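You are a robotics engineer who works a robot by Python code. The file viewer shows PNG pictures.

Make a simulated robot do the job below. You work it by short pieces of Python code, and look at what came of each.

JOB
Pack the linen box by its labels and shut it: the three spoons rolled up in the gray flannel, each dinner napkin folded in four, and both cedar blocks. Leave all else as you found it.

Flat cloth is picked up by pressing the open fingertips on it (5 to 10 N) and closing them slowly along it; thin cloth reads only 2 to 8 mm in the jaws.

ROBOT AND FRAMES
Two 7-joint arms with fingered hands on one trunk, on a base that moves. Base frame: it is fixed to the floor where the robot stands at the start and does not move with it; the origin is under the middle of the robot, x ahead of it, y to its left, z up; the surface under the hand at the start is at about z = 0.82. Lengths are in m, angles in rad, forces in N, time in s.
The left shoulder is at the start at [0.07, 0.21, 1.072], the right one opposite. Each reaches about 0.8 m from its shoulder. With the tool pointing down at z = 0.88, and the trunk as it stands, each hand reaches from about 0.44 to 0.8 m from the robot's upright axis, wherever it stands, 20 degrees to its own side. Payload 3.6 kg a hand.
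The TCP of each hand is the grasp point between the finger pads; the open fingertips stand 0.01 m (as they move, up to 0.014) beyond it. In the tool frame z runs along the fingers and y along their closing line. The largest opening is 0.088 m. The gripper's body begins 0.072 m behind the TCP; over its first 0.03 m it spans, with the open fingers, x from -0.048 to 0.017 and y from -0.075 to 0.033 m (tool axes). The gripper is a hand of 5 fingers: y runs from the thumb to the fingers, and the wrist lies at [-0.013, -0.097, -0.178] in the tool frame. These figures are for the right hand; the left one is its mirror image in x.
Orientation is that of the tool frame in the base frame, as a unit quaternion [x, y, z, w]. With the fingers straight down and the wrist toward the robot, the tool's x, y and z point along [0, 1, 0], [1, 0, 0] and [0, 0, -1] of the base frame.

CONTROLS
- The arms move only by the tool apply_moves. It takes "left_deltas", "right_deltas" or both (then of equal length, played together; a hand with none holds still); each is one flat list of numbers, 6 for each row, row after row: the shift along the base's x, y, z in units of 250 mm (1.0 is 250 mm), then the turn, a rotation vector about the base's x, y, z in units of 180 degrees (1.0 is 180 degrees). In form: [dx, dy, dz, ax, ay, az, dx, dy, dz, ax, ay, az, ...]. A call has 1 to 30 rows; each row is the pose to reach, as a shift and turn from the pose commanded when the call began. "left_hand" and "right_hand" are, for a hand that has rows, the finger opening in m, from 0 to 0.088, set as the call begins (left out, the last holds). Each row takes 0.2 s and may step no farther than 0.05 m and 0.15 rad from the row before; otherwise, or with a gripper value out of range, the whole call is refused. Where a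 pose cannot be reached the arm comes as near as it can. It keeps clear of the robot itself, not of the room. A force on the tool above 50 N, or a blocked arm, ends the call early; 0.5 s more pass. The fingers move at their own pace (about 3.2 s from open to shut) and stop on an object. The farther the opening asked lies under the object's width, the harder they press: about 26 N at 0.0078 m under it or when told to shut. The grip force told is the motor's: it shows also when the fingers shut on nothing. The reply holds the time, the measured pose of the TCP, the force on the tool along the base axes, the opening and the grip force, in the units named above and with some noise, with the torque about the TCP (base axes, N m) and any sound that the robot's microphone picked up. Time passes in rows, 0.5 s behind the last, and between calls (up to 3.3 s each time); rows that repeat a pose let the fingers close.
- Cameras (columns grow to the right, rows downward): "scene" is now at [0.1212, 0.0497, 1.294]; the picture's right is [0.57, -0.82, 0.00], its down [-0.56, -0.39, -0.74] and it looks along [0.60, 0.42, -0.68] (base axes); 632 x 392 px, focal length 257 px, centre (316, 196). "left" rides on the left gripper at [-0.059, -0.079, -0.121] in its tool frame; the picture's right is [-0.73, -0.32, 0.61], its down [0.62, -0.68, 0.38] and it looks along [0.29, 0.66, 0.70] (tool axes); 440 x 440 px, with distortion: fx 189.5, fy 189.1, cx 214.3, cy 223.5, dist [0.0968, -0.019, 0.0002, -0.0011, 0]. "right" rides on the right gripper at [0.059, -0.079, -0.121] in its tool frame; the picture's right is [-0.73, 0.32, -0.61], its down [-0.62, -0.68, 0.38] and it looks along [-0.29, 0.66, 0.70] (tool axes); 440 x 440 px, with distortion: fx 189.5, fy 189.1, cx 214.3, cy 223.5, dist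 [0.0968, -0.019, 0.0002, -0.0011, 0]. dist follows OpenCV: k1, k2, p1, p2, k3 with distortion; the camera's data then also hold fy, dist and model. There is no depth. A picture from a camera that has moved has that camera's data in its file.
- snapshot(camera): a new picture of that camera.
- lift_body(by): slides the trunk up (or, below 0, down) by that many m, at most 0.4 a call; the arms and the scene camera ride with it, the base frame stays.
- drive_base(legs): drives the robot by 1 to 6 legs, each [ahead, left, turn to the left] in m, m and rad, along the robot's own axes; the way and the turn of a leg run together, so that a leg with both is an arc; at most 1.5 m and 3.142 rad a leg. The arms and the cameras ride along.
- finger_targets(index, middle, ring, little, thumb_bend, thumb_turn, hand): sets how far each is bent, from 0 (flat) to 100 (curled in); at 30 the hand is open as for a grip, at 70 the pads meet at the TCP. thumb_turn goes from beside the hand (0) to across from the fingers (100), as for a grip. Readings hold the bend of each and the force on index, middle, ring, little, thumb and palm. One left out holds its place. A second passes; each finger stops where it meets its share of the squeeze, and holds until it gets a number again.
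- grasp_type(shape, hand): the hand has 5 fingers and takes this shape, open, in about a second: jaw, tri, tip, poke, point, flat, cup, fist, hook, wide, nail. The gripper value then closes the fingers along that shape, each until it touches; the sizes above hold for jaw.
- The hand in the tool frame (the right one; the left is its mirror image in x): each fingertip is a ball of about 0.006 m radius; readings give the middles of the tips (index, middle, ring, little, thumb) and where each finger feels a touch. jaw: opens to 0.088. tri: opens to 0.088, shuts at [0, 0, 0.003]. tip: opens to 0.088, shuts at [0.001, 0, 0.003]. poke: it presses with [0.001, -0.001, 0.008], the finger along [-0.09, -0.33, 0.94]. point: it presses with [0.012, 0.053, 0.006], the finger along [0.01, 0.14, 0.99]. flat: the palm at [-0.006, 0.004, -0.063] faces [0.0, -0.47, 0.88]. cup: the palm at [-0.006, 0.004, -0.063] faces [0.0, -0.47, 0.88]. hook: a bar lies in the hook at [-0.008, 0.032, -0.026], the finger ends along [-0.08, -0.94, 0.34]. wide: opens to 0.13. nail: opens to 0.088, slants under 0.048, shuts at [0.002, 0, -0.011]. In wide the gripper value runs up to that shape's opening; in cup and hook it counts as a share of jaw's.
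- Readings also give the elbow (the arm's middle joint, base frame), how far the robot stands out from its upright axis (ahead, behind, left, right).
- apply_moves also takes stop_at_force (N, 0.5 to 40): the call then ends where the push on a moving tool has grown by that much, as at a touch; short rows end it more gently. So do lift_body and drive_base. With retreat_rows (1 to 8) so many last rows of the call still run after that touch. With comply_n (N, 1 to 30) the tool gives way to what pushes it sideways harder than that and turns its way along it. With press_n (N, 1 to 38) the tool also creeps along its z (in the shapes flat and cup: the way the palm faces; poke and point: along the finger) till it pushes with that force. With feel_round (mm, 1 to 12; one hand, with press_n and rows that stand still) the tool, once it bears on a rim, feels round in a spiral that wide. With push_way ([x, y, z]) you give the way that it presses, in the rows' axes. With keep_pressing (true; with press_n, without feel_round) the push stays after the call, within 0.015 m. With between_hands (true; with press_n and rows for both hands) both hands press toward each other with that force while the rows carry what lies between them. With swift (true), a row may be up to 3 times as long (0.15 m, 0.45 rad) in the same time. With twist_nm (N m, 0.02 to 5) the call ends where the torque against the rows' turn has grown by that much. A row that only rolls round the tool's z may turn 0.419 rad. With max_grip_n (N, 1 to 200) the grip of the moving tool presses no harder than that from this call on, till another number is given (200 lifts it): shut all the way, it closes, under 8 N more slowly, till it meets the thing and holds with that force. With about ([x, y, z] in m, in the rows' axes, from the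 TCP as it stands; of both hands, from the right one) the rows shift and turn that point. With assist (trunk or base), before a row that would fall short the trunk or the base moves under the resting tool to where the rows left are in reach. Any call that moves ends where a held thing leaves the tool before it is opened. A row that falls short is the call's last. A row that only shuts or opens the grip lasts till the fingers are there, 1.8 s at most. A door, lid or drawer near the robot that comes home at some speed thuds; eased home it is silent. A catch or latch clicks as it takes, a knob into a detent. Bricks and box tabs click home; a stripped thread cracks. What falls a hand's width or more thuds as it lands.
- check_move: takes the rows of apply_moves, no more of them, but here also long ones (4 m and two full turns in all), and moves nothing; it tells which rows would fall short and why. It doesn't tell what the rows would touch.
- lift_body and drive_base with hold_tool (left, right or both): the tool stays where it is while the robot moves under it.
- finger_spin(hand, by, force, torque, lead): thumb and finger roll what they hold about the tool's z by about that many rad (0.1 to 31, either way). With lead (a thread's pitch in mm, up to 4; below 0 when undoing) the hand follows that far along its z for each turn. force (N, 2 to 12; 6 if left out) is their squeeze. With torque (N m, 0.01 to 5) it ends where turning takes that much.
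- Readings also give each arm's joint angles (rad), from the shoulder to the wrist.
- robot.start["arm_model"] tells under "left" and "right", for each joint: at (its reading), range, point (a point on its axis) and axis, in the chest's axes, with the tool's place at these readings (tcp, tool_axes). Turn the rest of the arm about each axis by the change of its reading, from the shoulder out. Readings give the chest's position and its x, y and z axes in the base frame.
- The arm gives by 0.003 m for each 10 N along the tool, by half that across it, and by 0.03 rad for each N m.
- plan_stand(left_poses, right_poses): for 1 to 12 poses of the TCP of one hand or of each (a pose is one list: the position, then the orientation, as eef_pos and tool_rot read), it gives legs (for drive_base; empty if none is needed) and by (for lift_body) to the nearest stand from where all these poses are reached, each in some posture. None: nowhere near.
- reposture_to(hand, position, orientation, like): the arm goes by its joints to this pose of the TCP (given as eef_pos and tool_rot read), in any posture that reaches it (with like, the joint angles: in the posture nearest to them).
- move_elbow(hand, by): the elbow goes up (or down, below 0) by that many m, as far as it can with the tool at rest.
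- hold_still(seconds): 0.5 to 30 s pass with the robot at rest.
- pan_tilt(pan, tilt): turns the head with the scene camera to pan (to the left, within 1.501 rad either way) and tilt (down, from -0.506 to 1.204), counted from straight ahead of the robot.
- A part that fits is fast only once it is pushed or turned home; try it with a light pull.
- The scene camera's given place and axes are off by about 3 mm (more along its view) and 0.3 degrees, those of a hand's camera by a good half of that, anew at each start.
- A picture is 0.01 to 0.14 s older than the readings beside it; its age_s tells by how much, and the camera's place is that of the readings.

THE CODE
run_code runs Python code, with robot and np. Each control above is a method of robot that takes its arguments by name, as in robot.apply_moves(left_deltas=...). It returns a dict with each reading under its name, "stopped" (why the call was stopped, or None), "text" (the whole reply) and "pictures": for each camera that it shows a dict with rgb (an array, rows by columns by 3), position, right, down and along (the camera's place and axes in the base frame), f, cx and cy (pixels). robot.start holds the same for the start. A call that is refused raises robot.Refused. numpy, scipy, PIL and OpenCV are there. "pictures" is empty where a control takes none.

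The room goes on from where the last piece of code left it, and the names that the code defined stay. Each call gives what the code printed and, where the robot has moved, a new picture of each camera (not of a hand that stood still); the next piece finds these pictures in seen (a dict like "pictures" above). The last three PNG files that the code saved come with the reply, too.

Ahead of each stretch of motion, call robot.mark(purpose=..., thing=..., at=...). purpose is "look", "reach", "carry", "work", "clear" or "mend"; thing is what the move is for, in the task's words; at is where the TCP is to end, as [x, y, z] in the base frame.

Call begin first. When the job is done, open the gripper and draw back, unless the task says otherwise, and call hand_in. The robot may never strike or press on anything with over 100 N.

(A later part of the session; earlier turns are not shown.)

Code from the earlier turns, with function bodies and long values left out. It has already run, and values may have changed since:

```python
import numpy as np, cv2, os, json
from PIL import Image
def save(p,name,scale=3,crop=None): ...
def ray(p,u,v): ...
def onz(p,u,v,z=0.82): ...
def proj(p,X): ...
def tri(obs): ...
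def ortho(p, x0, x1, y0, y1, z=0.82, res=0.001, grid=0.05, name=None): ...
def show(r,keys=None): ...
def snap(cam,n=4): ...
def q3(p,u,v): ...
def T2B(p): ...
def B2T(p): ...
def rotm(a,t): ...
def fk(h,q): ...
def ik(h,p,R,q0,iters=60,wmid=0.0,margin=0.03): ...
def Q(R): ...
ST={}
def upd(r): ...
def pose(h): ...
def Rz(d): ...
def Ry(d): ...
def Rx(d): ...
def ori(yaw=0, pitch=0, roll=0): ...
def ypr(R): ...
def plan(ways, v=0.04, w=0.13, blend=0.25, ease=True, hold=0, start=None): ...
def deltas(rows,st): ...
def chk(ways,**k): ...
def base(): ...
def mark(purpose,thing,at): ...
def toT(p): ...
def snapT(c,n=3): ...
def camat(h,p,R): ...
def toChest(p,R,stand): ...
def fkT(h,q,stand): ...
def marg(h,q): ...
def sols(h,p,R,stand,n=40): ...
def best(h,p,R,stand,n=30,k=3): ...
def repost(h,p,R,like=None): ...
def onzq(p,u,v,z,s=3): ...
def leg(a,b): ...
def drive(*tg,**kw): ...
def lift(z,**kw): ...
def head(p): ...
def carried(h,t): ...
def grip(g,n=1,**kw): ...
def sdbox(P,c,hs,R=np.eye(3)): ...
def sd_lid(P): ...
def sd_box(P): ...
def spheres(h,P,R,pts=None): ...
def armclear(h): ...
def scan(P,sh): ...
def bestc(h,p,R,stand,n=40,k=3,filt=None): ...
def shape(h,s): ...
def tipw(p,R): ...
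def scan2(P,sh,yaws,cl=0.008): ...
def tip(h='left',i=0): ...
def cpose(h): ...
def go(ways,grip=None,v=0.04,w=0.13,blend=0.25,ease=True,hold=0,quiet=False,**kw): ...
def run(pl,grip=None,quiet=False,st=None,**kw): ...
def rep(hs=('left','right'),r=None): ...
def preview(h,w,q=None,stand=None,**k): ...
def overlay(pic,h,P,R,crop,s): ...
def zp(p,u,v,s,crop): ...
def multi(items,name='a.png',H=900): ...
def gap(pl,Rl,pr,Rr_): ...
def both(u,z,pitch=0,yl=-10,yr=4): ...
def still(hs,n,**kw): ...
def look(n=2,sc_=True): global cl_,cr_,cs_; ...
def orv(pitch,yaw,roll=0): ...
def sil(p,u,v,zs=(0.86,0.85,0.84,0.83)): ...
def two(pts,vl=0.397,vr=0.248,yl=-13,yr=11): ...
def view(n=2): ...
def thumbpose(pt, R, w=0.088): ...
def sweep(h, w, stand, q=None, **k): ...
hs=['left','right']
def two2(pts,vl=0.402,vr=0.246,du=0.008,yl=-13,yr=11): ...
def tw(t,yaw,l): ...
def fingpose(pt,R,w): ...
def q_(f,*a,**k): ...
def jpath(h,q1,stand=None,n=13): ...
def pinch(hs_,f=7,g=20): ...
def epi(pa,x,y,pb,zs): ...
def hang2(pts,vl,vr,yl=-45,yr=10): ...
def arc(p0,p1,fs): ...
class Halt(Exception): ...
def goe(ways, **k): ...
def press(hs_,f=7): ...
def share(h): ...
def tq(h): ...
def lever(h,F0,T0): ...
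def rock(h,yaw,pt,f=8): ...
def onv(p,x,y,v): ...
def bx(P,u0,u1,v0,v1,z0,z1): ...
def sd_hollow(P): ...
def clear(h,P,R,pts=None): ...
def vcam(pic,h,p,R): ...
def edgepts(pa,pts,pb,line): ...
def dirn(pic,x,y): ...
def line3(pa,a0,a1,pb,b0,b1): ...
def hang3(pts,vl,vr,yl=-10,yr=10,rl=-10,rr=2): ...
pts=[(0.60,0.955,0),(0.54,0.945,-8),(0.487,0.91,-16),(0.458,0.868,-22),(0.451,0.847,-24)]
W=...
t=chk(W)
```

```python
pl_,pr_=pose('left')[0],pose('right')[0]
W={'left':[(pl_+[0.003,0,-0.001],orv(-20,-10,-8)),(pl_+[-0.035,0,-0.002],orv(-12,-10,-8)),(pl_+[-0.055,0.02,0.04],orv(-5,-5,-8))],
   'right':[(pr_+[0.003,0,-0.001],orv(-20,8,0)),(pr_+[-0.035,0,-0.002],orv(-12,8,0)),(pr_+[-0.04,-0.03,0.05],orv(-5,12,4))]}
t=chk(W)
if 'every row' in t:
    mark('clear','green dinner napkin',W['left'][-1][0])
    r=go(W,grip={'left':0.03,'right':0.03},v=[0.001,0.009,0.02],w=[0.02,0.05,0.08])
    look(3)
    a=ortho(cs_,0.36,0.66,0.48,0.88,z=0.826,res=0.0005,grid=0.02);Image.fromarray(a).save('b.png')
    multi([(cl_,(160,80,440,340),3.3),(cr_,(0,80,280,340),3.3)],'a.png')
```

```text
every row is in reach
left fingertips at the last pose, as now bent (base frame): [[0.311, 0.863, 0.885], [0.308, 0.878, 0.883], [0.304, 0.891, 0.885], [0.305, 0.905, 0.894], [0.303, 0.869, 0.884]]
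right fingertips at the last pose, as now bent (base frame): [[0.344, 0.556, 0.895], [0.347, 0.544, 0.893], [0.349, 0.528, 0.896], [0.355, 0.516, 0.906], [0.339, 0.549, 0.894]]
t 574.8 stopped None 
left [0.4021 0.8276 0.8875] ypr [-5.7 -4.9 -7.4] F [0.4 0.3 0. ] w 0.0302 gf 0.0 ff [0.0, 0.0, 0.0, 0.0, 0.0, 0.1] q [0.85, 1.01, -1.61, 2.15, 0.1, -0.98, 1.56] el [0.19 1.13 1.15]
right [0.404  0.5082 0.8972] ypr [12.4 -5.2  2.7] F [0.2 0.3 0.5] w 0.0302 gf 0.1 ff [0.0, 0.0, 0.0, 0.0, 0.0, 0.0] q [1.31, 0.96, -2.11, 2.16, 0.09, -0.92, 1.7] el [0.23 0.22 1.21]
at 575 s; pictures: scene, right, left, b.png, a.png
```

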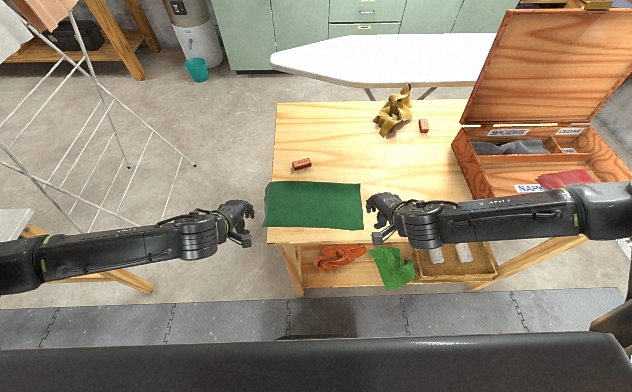

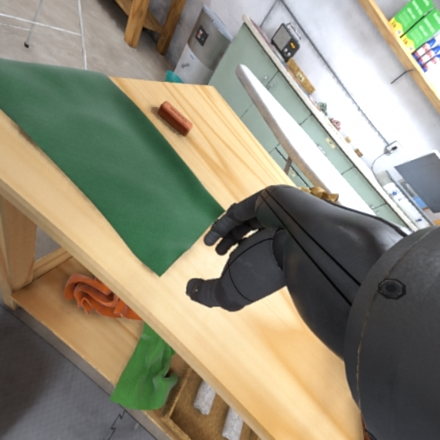

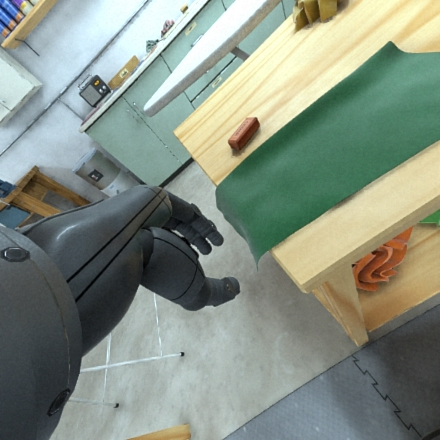

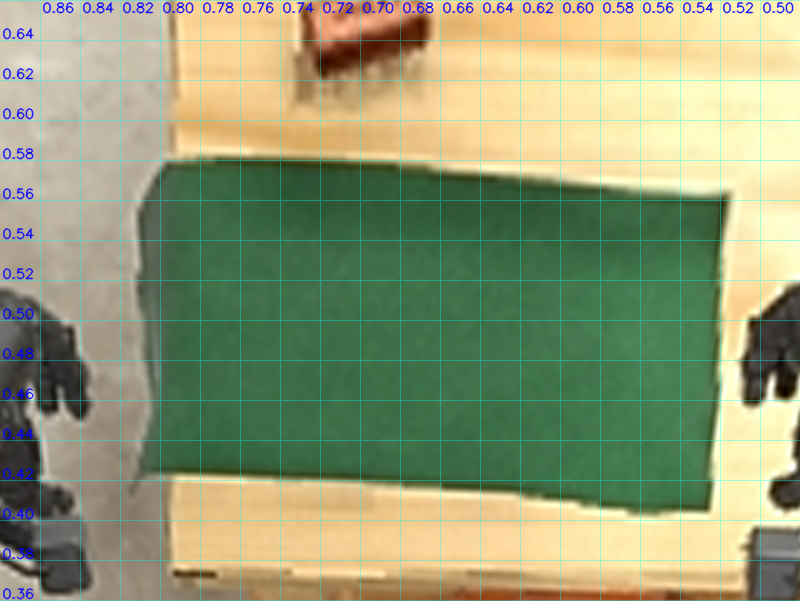

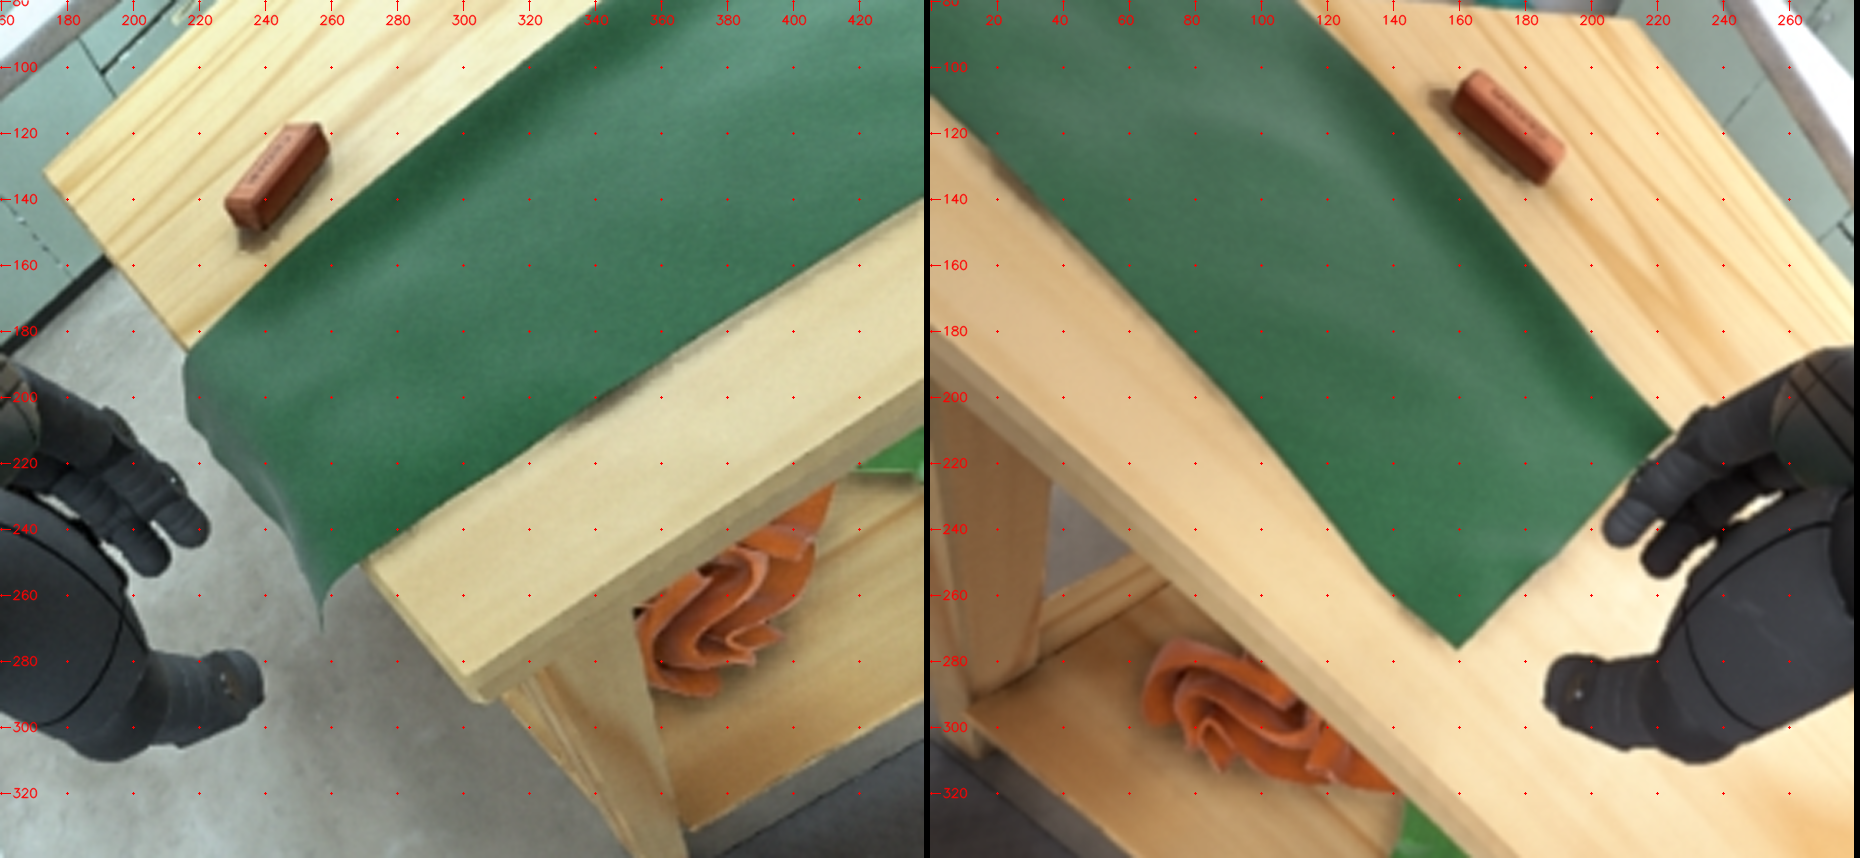

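```python
for mid in [((0.43,0.885,0.885),ori(40,40)),((0.45,0.89,0.885),ori(55,35)),((0.45,0.90,0.88),ori(35,45,-15)),((0.46,0.89,0.88),ori(60,40,10))]:
    print(mid[0],ypr(mid[1]),sweep('left',[pose('left'),mid,((0.50,0.862,0.824),ori(90,82)),((0.50,0.8065,0.822),ori(90,82))],base()))
```

```text
(0.43, 0.885, 0.885) [40. 40.  0.] (np.float64(0.0001), np.float64(0.12), np.float64(0.613), array([ 0.75,  0.56, -1.17,  0.9 ,  1.98, -1.02,  1.43]))
(0.45, 0.89, 0.885) [55. 35.  0.] (np.float64(0.0001), np.float64(0.07), np.float64(0.611), array([ 0.72,  0.55, -1.08,  0.9 ,  1.9 , -1.05,  1.44]))
(0.45, 0.9, 0.88) [ 35.  45. -15.] (np.float64(0.0001), np.float64(0.36), np.float64(0.614), array([ 0.83,  0.58, -1.37,  0.9 ,  2.15, -0.96,  1.39]))
(0.46, 0.89, 0.88) [60. 40. 10.] (np.float64(0.0001), np.float64(0.03), np.float64(0.606), array([ 0.76,  0.57, -1.2 ,  0.9 ,  2.  , -1.01,  1.42]))
at 575 s; pictures: none, as the robot has not moved
```

```python
W={'left':[((0.45,0.90,0.88),ori(35,45,-15)),((0.50,0.868,0.826),ori(90,82))],'right':[((0.40,0.44,0.96),ori(18,0)),((0.40,0.36,1.0),ori(24,0))]}
t=chk(W)
if 'every row' in t:
    mark('reach','green dinner napkin',(0.50,0.8065,0.822))
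    r=goe(W,grip={'left':0.07},v=0.03,w=0.12)
    look(4)
    multi([(cl_,(60,40,400,380),2.8),(cs_,(220,150,340,250),7)],'a.png')
```

```text
every row is in reach
left fingertips at the last pose, as now bent (base frame): [[0.404, 0.92, 0.805], [0.39, 0.918, 0.805], [0.376, 0.92, 0.805], [0.362, 0.928, 0.805], [0.4, 0.914, 0.848]]
right fingertips at the last pose, as now bent (base frame): [[0.372, 0.418, 0.997], [0.379, 0.406, 0.997], [0.388, 0.394, 1.0], [0.395, 0.384, 1.01], [0.338, 0.392, 0.997]]
t 580.0 stopped None 
left [0.5005 0.8684 0.8262] ypr [90.  81.9 -0.3] F [ 0.  -0.7  0.7] w 0.0695 gf 0.1 ff [0.0, 0.0, 0.0, 0.1, 0.1, 0.0] q [0.81, 0.65, -1.31, 0.82, 2.18, -1.07, 1.25] el [0.24 1.05 1.1 ]
right [0.3991 0.3596 1.    ] ypr [24.2 -0.   0.2] F [ 0.9  0.7 -0.3] w 0.0302 gf 0.0 ff [0.0, 0.0, 0.0, 0.1, 0.0, 0.1] q [1.72, 1.53, -2.1, 2.19, 1.08, -0.64, 0.43] el [0.08 0.16 1.27]
at 580 s; pictures: scene, right, left, a.png
```

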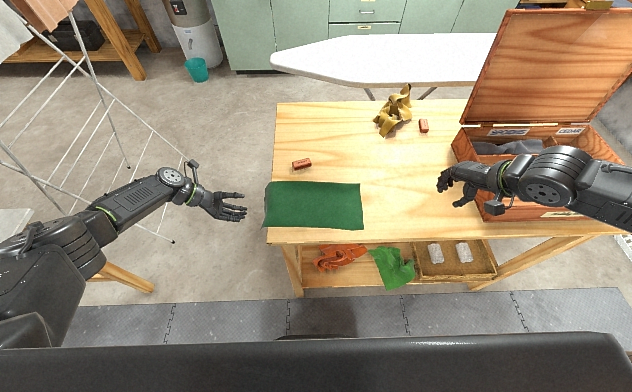

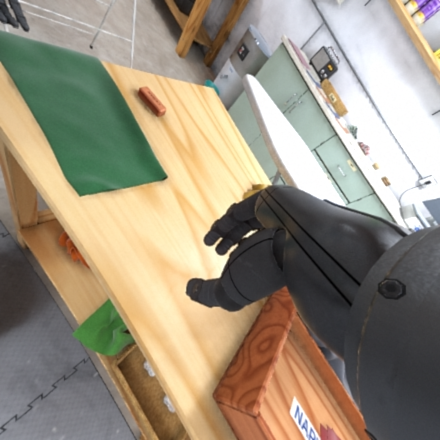

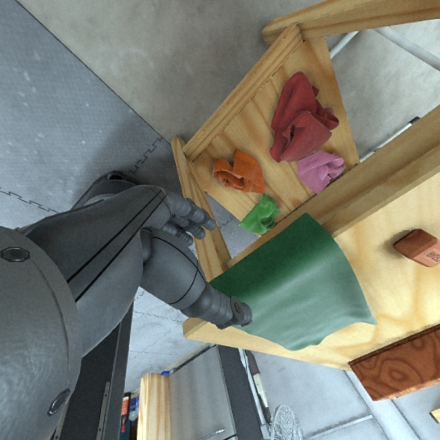

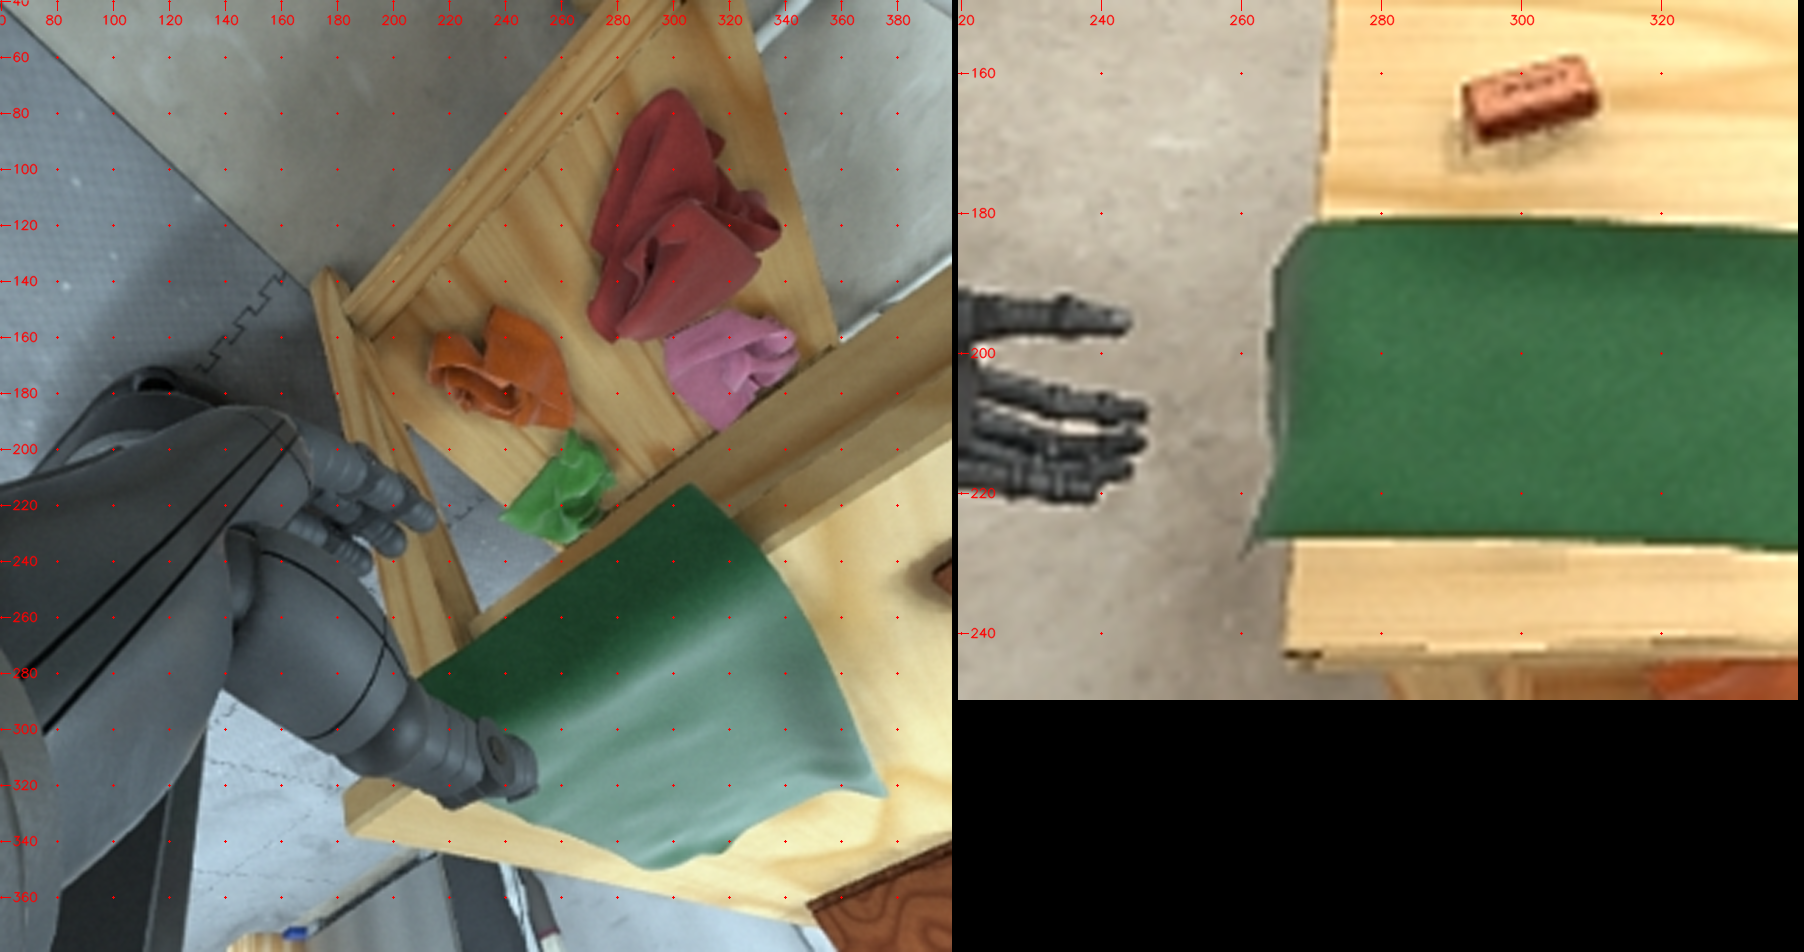

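```python
print('table top edge',[onz(cl_,x,y,0.82).round(4) for x,y in [(335,236),(398,196),(186,334)]])
print('table lower edge',[onz(cl_,x,y,0.795).round(4) for x,y in [(324,219),(398,172),(183,324)]])
hem=edgepts(cl_,[(215,278),(235,264),(255,250),(280,233),(305,213)],cs_,[(260,229),(263,221),(264.5,213),(263.7,203),(264.5,190),(268,184)])
print([onv(cl_,x,y,v).round(3) for x,y in [(250,253)] for v in (0.805,0.81,0.815)])
```

```text
table top edge [array([0.5803, 0.7918, 0.82  ]), array([0.6341, 0.7922, 0.82  ]), array([0.3847, 0.797 , 0.82  ])]
table lower edge [array([0.5861, 0.7858, 0.795 ]), array([0.6561, 0.7819, 0.795 ]), array([0.3628, 0.7781, 0.795 ])]
   (215, 278) [0.456 0.814 0.795] 0.0
   (235, 264) [0.485 0.812 0.794] 0.1
   (255, 250) [0.514 0.815 0.798] 0.1
   (280, 233) [0.545 0.816 0.8  ] 0.1
   (305, 213) [0.575 0.814 0.797] 0.0
[array([0.505, 0.805, 0.789]), array([0.506, 0.81 , 0.793]), array([0.508, 0.815, 0.797])]
at 580 s; pictures: none, as the robot has not moved
```

```python
Re=ori(90,82)
r=goe({'left':[((0.499,0.835,0.817),Re),((0.499,0.8035,0.817),Re),((0.499,0.8035,0.824),Re)]},v=[0.02,0.012,0.005])
look(3)
multi([(cl_,(150,170,350,370),4),(cs_,(230,170,300,240),11)],'a.png')
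print([tip('left',i).round(4) for i in range(5)])
```

```text
t 582.1 stopped None 
left [0.4993 0.8032 0.8241] ypr [89.9 81.8  0.3] F [ 0.2 -0.7  0.1] w 0.0695 gf 0.1 ff [0.0, 0.0, 0.1, 0.0, 0.1, 0.0] q [0.83, 0.61, -1.38, 0.95, 2.15, -0.94, 1.4] el [0.25 1.03 1.1 ]
[array([0.5038, 0.8049, 0.7828]), array([0.4897, 0.8061, 0.783 ]), array([0.4764, 0.809 , 0.7833]), array([0.4629, 0.8219, 0.7855]), array([0.4998, 0.7955, 0.8653])]
at 582 s; pictures: scene, left, a.png
```

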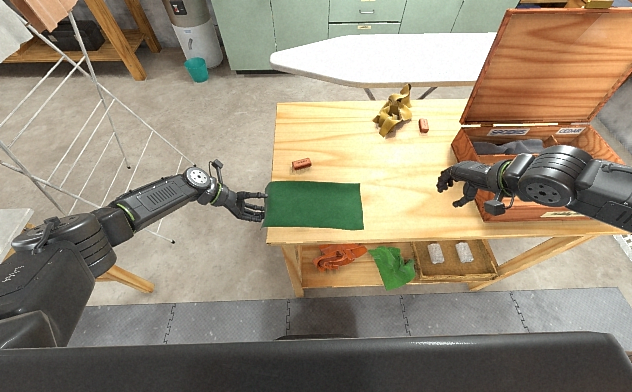

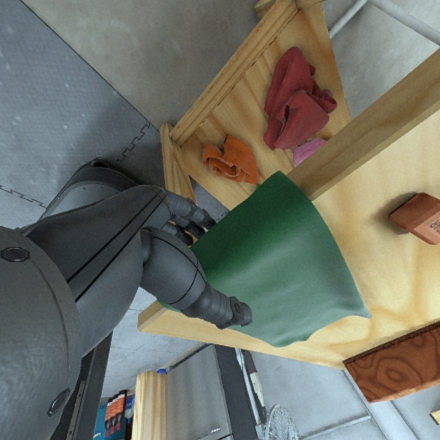

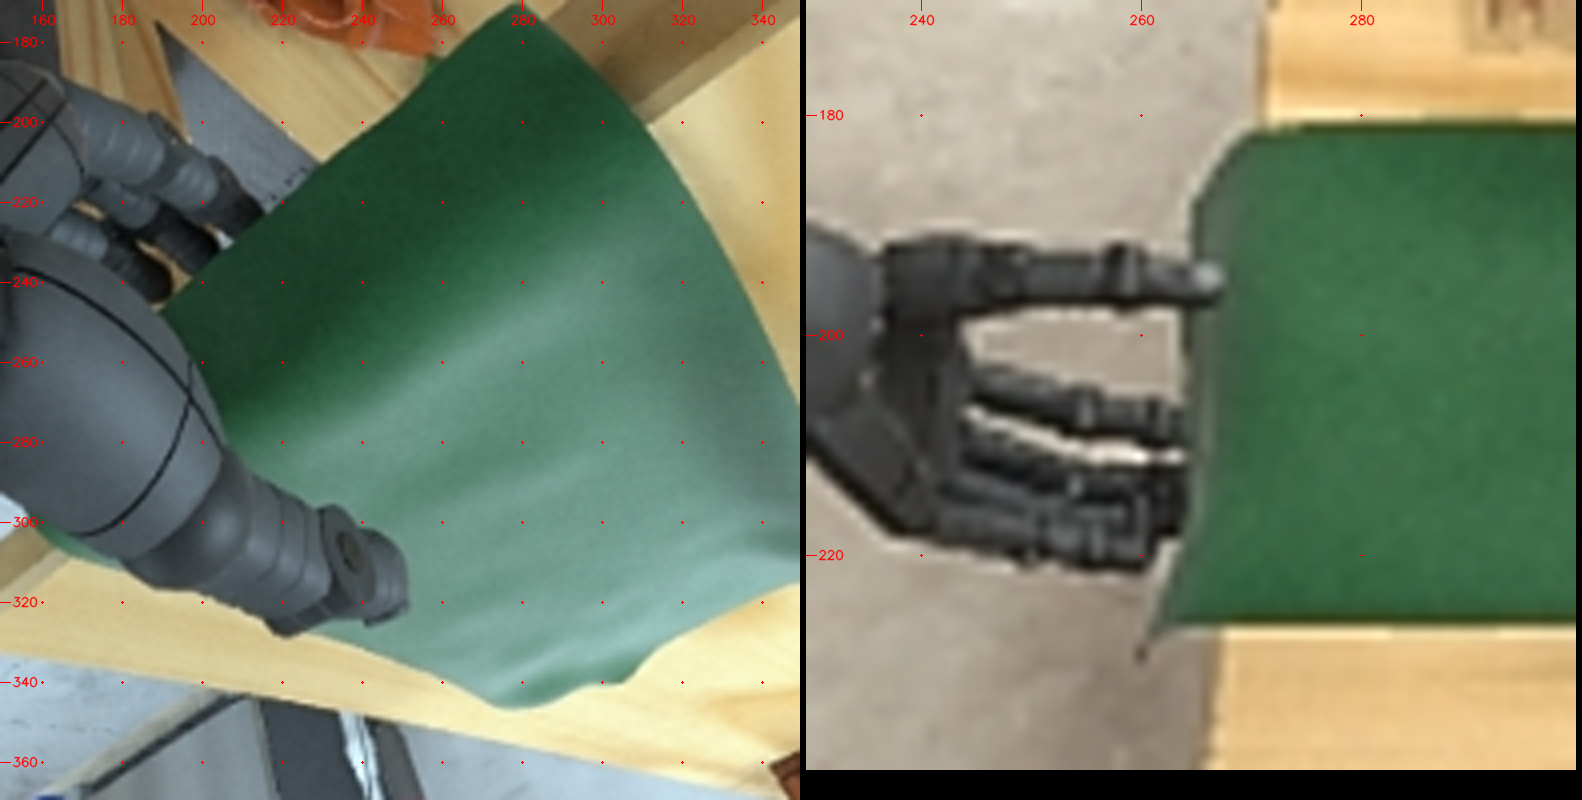

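```python
mark('work','green dinner napkin',(0.499,0.806,0.824))
p=pose('left')[0]
rows=[(np.array([0.499,v,0.824]),Re) for v in (0.8035,0.8035,0.804,0.8045,0.805,0.8055,0.806,0.806,0.806,0.806)]
r=run({'left':rows},grip={'left':0},max_grip_n=9)
if ST['left_grip_width']>0.006: r=grip({'left':0},n=1,max_grip_n=9)
look(3)
multi([(cl_,(150,170,350,370),4),(cs_,(230,170,300,240),11)],'a.png')
```

```text
t 584.6 stopped None 
left [0.4984 0.8062 0.8242] ypr [90.  81.8  0.2] F [ 0.7 -0.1  0.6] w 0.0006 gf 0.1 ff [0.0, 0.0, 0.0, 0.0, 0.1, 0.1] q [0.83, 0.61, -1.38, 0.95, 2.15, -0.94, 1.4] el [0.25 1.03 1.1 ]
at 585 s; pictures: scene, left, a.png
```

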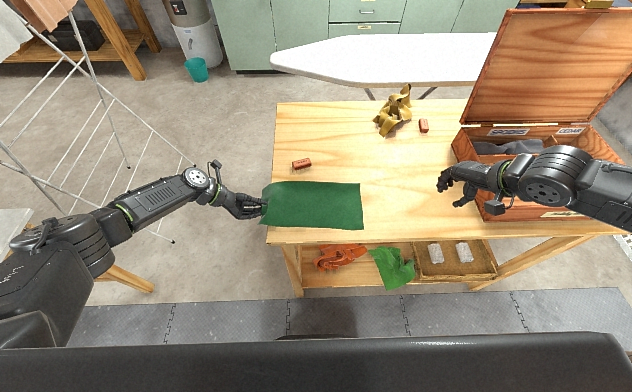

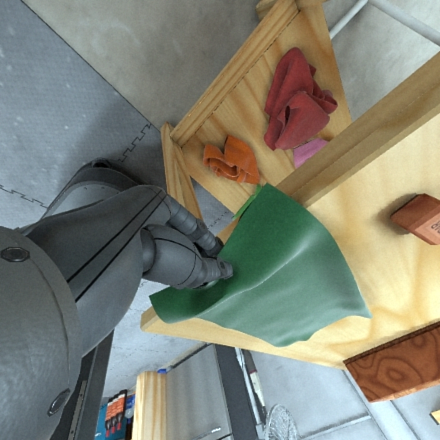

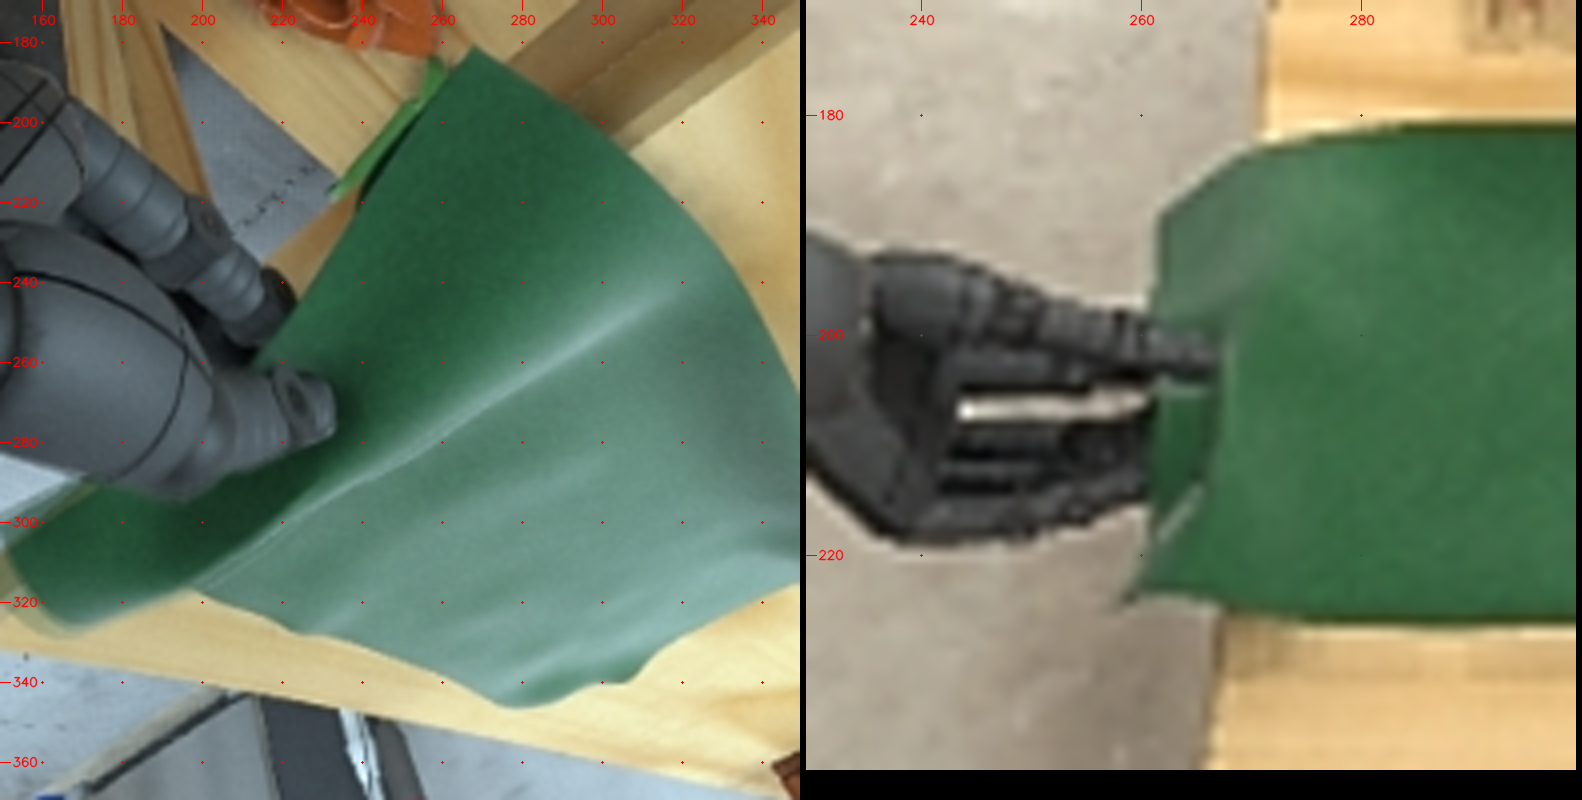

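```python
r=upd(robot.hold_still(seconds=0.5));rep(['left'],r)
look(3)
multi([(cl_,(140,170,320,350),5),(cs_,(240,175,290,235),14)],'a.png')
```

```text
t 586.5 stopped None 
left [0.4984 0.8062 0.8242] ypr [90.  81.8  0.2] F [ 0.9 -0.1  0.5] w 0.0 gf 9.1 ff [0.0, 0.0, 0.1, 0.0, 0.1, 0.1] q [0.83, 0.61, -1.38, 0.95, 2.15, -0.94, 1.4] el [0.25 1.03 1.1 ]
at 586 s; pictures: scene, a.png
```

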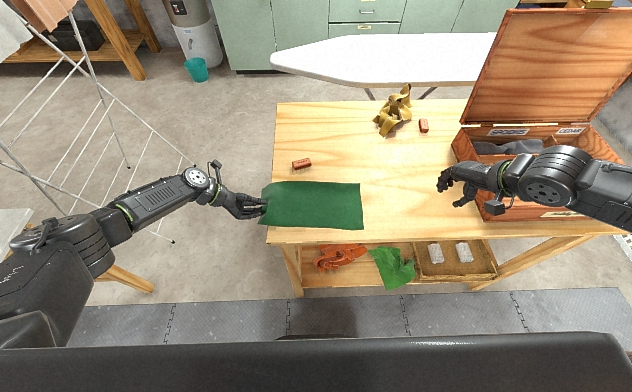

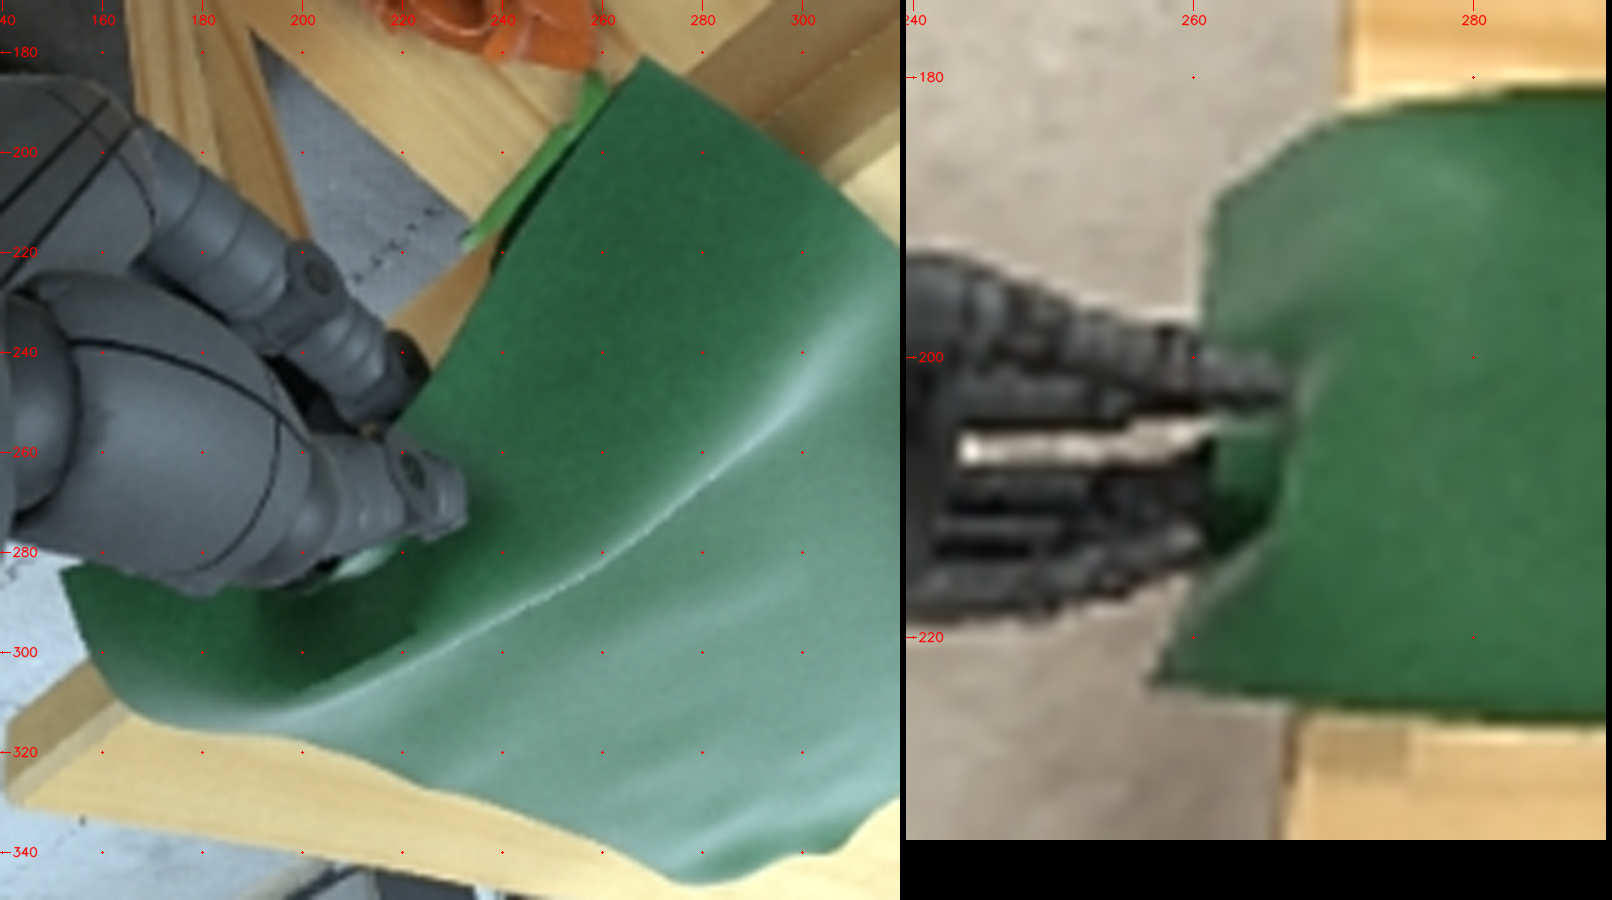

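```python
w=[((0.499,0.803,0.87),ori(90,76)),((0.50,0.785,0.93),ori(88,66))]
w2=[((0.505,0.765,1.03),ori(78,48)),((0.515,0.765,1.13),ori(55,32)),((0.53,0.79,1.20),ori(20,24)),((0.536,0.81,1.215),ori(-5,22))]
print(sweep('left',[pose('left')]+w+w2,base()))
t=chk({'left':w+w2})
mark('carry','green dinner napkin',w2[-1][0])
r=go({'left':w},v=0.015,w=0.08)
look(3)
multi([(cl_,(100,130,400,400),3),(cs_,(230,140,380,240),7)],'a.png')
```

```text
(np.float64(0.0002), np.float64(0.03), np.float64(0.583), array([ 2.09,  0.52, -1.95,  1.41,  1.86, -1.35,  0.73]))
every row is in reach
left fingertips at the last pose, as now bent (base frame): [[0.441, 0.859, 1.212], [0.44, 0.874, 1.211], [0.44, 0.889, 1.215], [0.444, 0.901, 1.224], [0.435, 0.864, 1.214]]
t 588.7 stopped None 
left [0.5004 0.7852 0.9297] ypr [88.1 66.4 -0.3] F [ 0.3 -0.2 -0.4] w 0.0 gf 9.1 ff [0.1, 0.0, 0.0, 0.0, 0.0, 0.0] q [1.18, 0.78, -1.6, 1.47, 1.78, -0.94, 2.06] el [0.27 1.08 1.19]
at 589 s; pictures: scene, left, a.png
```

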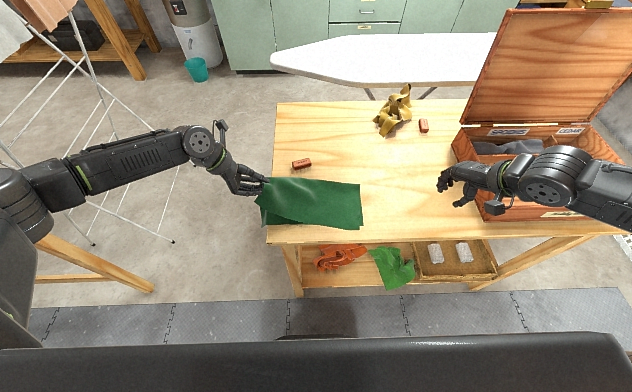

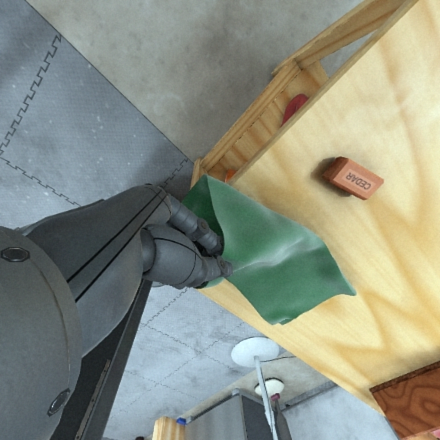

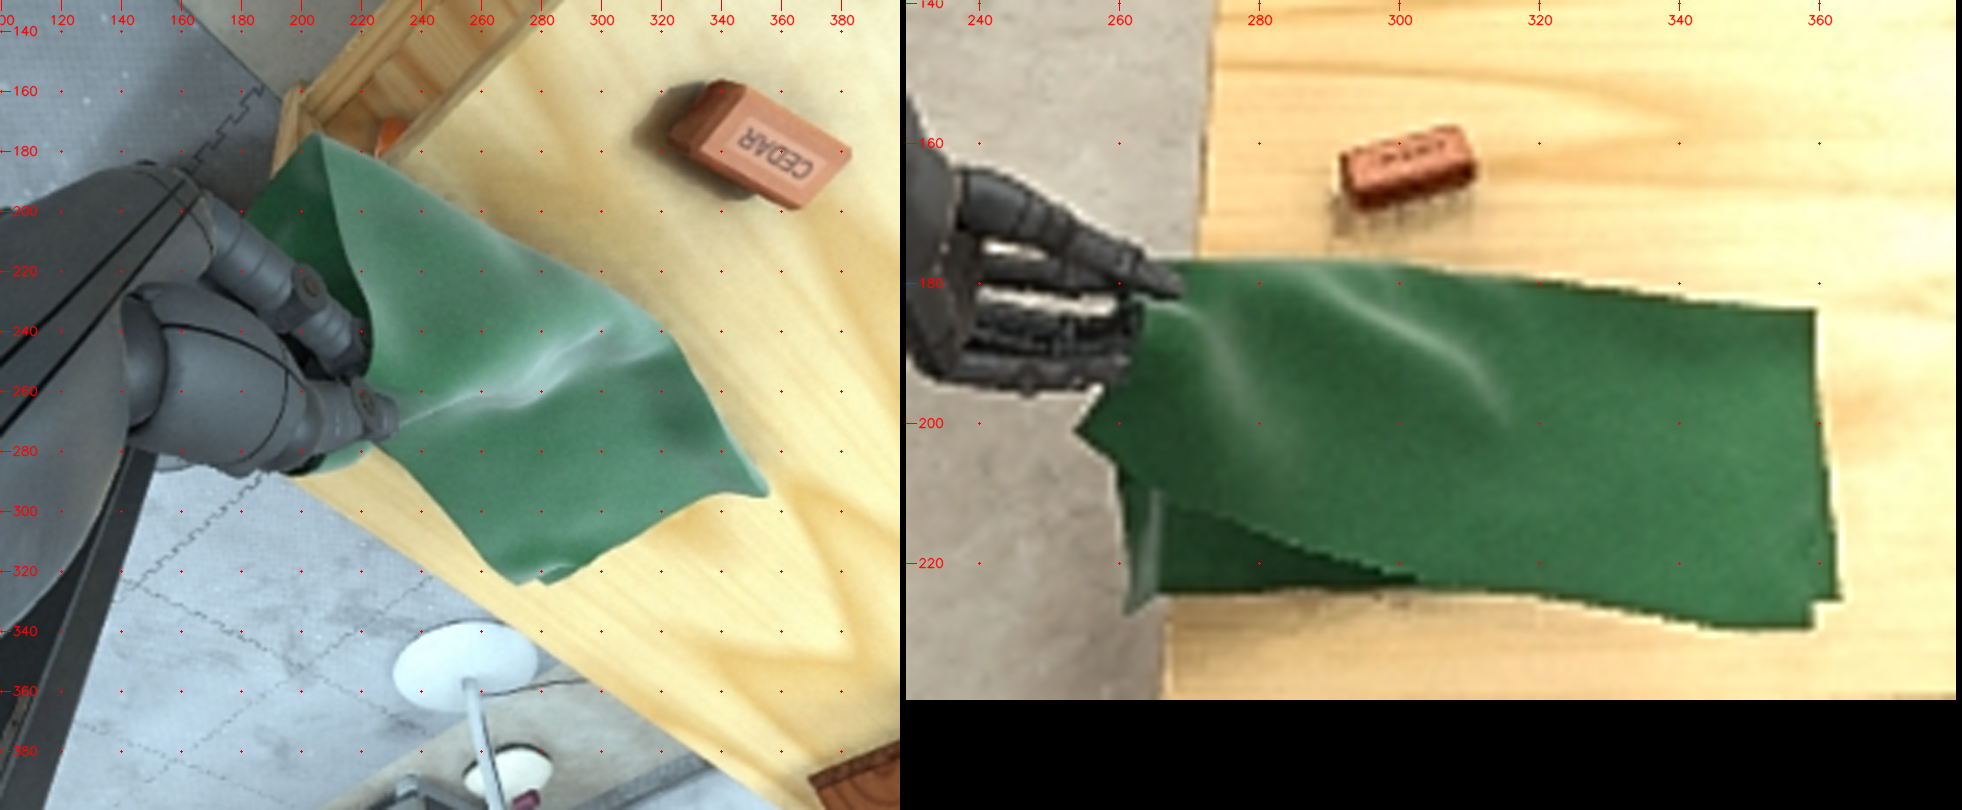

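```python
look(5)
multi([(cl_,(160,150,260,250),7),(cs_,(245,190,290,235),14),(cr_,(0,10,110,120),6)],'a.png')
for x,y in [(183,200),(192,188),(203,176)]: print([onv(cl_,x,y,v).round(3) for v in (0.80,0.805,0.81)])
for x,y in [(260,205),(261,215),(261,226)]: print([onz(cs_,x,y,z).round(3) for z in (0.79,0.80,0.81)])
```

```text
[array([0.442, 0.8  , 0.71 ]), array([0.452, 0.805, 0.737]), array([0.461, 0.81 , 0.765])]
[array([0.467, 0.8  , 0.692]), array([0.474, 0.805, 0.721]), array([0.482, 0.81 , 0.749])]
[array([0.498, 0.8  , 0.69 ]), array([0.503, 0.805, 0.719]), array([0.508, 0.81 , 0.748])]
[array([0.516, 0.829, 0.79 ]), array([0.51 , 0.826, 0.8  ]), array([0.504, 0.824, 0.81 ])]
[array([0.48 , 0.823, 0.79 ]), array([0.475, 0.82 , 0.8  ]), array([0.469, 0.818, 0.81 ])]
[array([0.443, 0.82 , 0.79 ]), array([0.438, 0.818, 0.8  ]), array([0.433, 0.815, 0.81 ])]
at 589 s; pictures: none, as the robot has not moved
```

View /workdir/runs/start0/a.png

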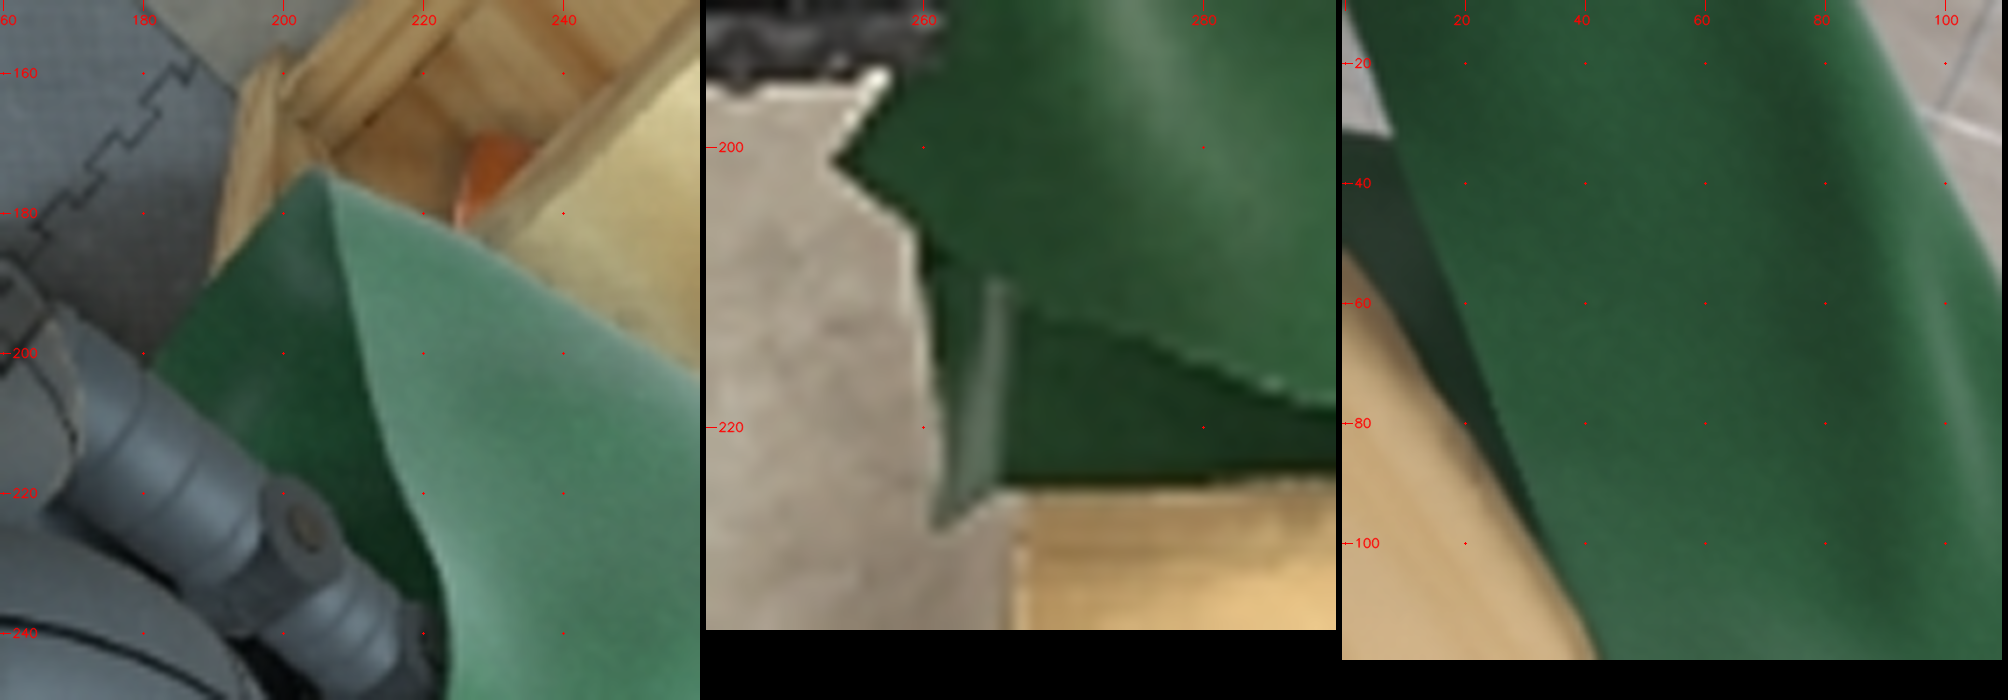

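```python
Rs=ori(6,-2)
W={'left':[((0.499,0.803,0.87),ori(90,76)),((0.499,0.812,0.832),Re)],'right':[((0.46,0.52,0.93),ori(14,0)),((0.490,0.590,0.862),Rs)]}
t=chk(W)
if 'every row' in t:
    mark('mend','green dinner napkin',(0.499,0.812,0.832))
    r=go(W,grip={'right':0.08},v=0.03,w=0.08)
    W={'left':[((0.499,0.814,0.828),Re),((0.499,0.862,0.815),Re)],'right':[((0.490,0.590,0.85),Rs),((0.490,0.590,0.836),Rs)]}
    r=go(W,grip={'left':0.07},v=[0.003,0.012])
    look(3)
    multi([(cl_,(150,170,400,370),3.6),(cs_,(230,160,400,240),6)],'a.png')
```

```text
every row is in reach
left fingertips at the last pose, as now bent (base frame): [[0.411, 0.861, 0.831], [0.395, 0.858, 0.831], [0.381, 0.86, 0.833], [0.368, 0.869, 0.833], [0.405, 0.859, 0.837]]
right fingertips at the last pose, as now bent (base frame): [[0.44, 0.652, 0.86], [0.443, 0.638, 0.86], [0.447, 0.624, 0.863], [0.451, 0.612, 0.873], [0.399, 0.638, 0.859]]
t 592.0 stopped None 
left [0.4987 0.8126 0.832 ] ypr [89.7 82.   0.2] F [ 0.7 -0.4  0.8] w 0.0 gf 9.4 ff [0.1, 0.0, 0.0, 0.0, 0.0, 0.0] q [0.83, 0.64, -1.36, 0.98, 2.13, -0.95, 1.41] el [0.25 1.04 1.1 ]
right [0.4902 0.5915 0.8625] ypr [ 5.8 -2.  -0.1] F [0.7 0.1 0.2] w 0.0805 gf 0.1 ff [0.0, 0.0, 0.0, 0.0, 0.1, 0.0] q [1.23, 0.54, -1.94, 1.72, 0.37, -1.01, 1.64] el [0.3  0.33 1.17]
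t 595.3 stopped None 
left [0.4998 0.8612 0.8151] ypr [90.1 81.9 -0.3] F [ 0.3 -0.3  0.6] w 0.0732 gf 0.0 ff [0.0, 0.0, 0.1, 0.1, 0.1, 0.0] q [0.79, 0.62, -1.3, 0.79, 2.17, -1.05, 1.24] el [0.24 1.04 1.1 ]
right [0.4903 0.5897 0.8359] ypr [ 6.  -2.  -0.1] F [0.5 0.2 0.5] w 0.0805 gf 0.1 ff [0.0, 0.0, 0.0, 0.1, 0.1, 0.0] q [1.17, 0.52, -1.94, 1.65, 0.32, -0.96, 1.65] el [0.3  0.33 1.16]
at 595 s; pictures: scene, right, left, a.png
```

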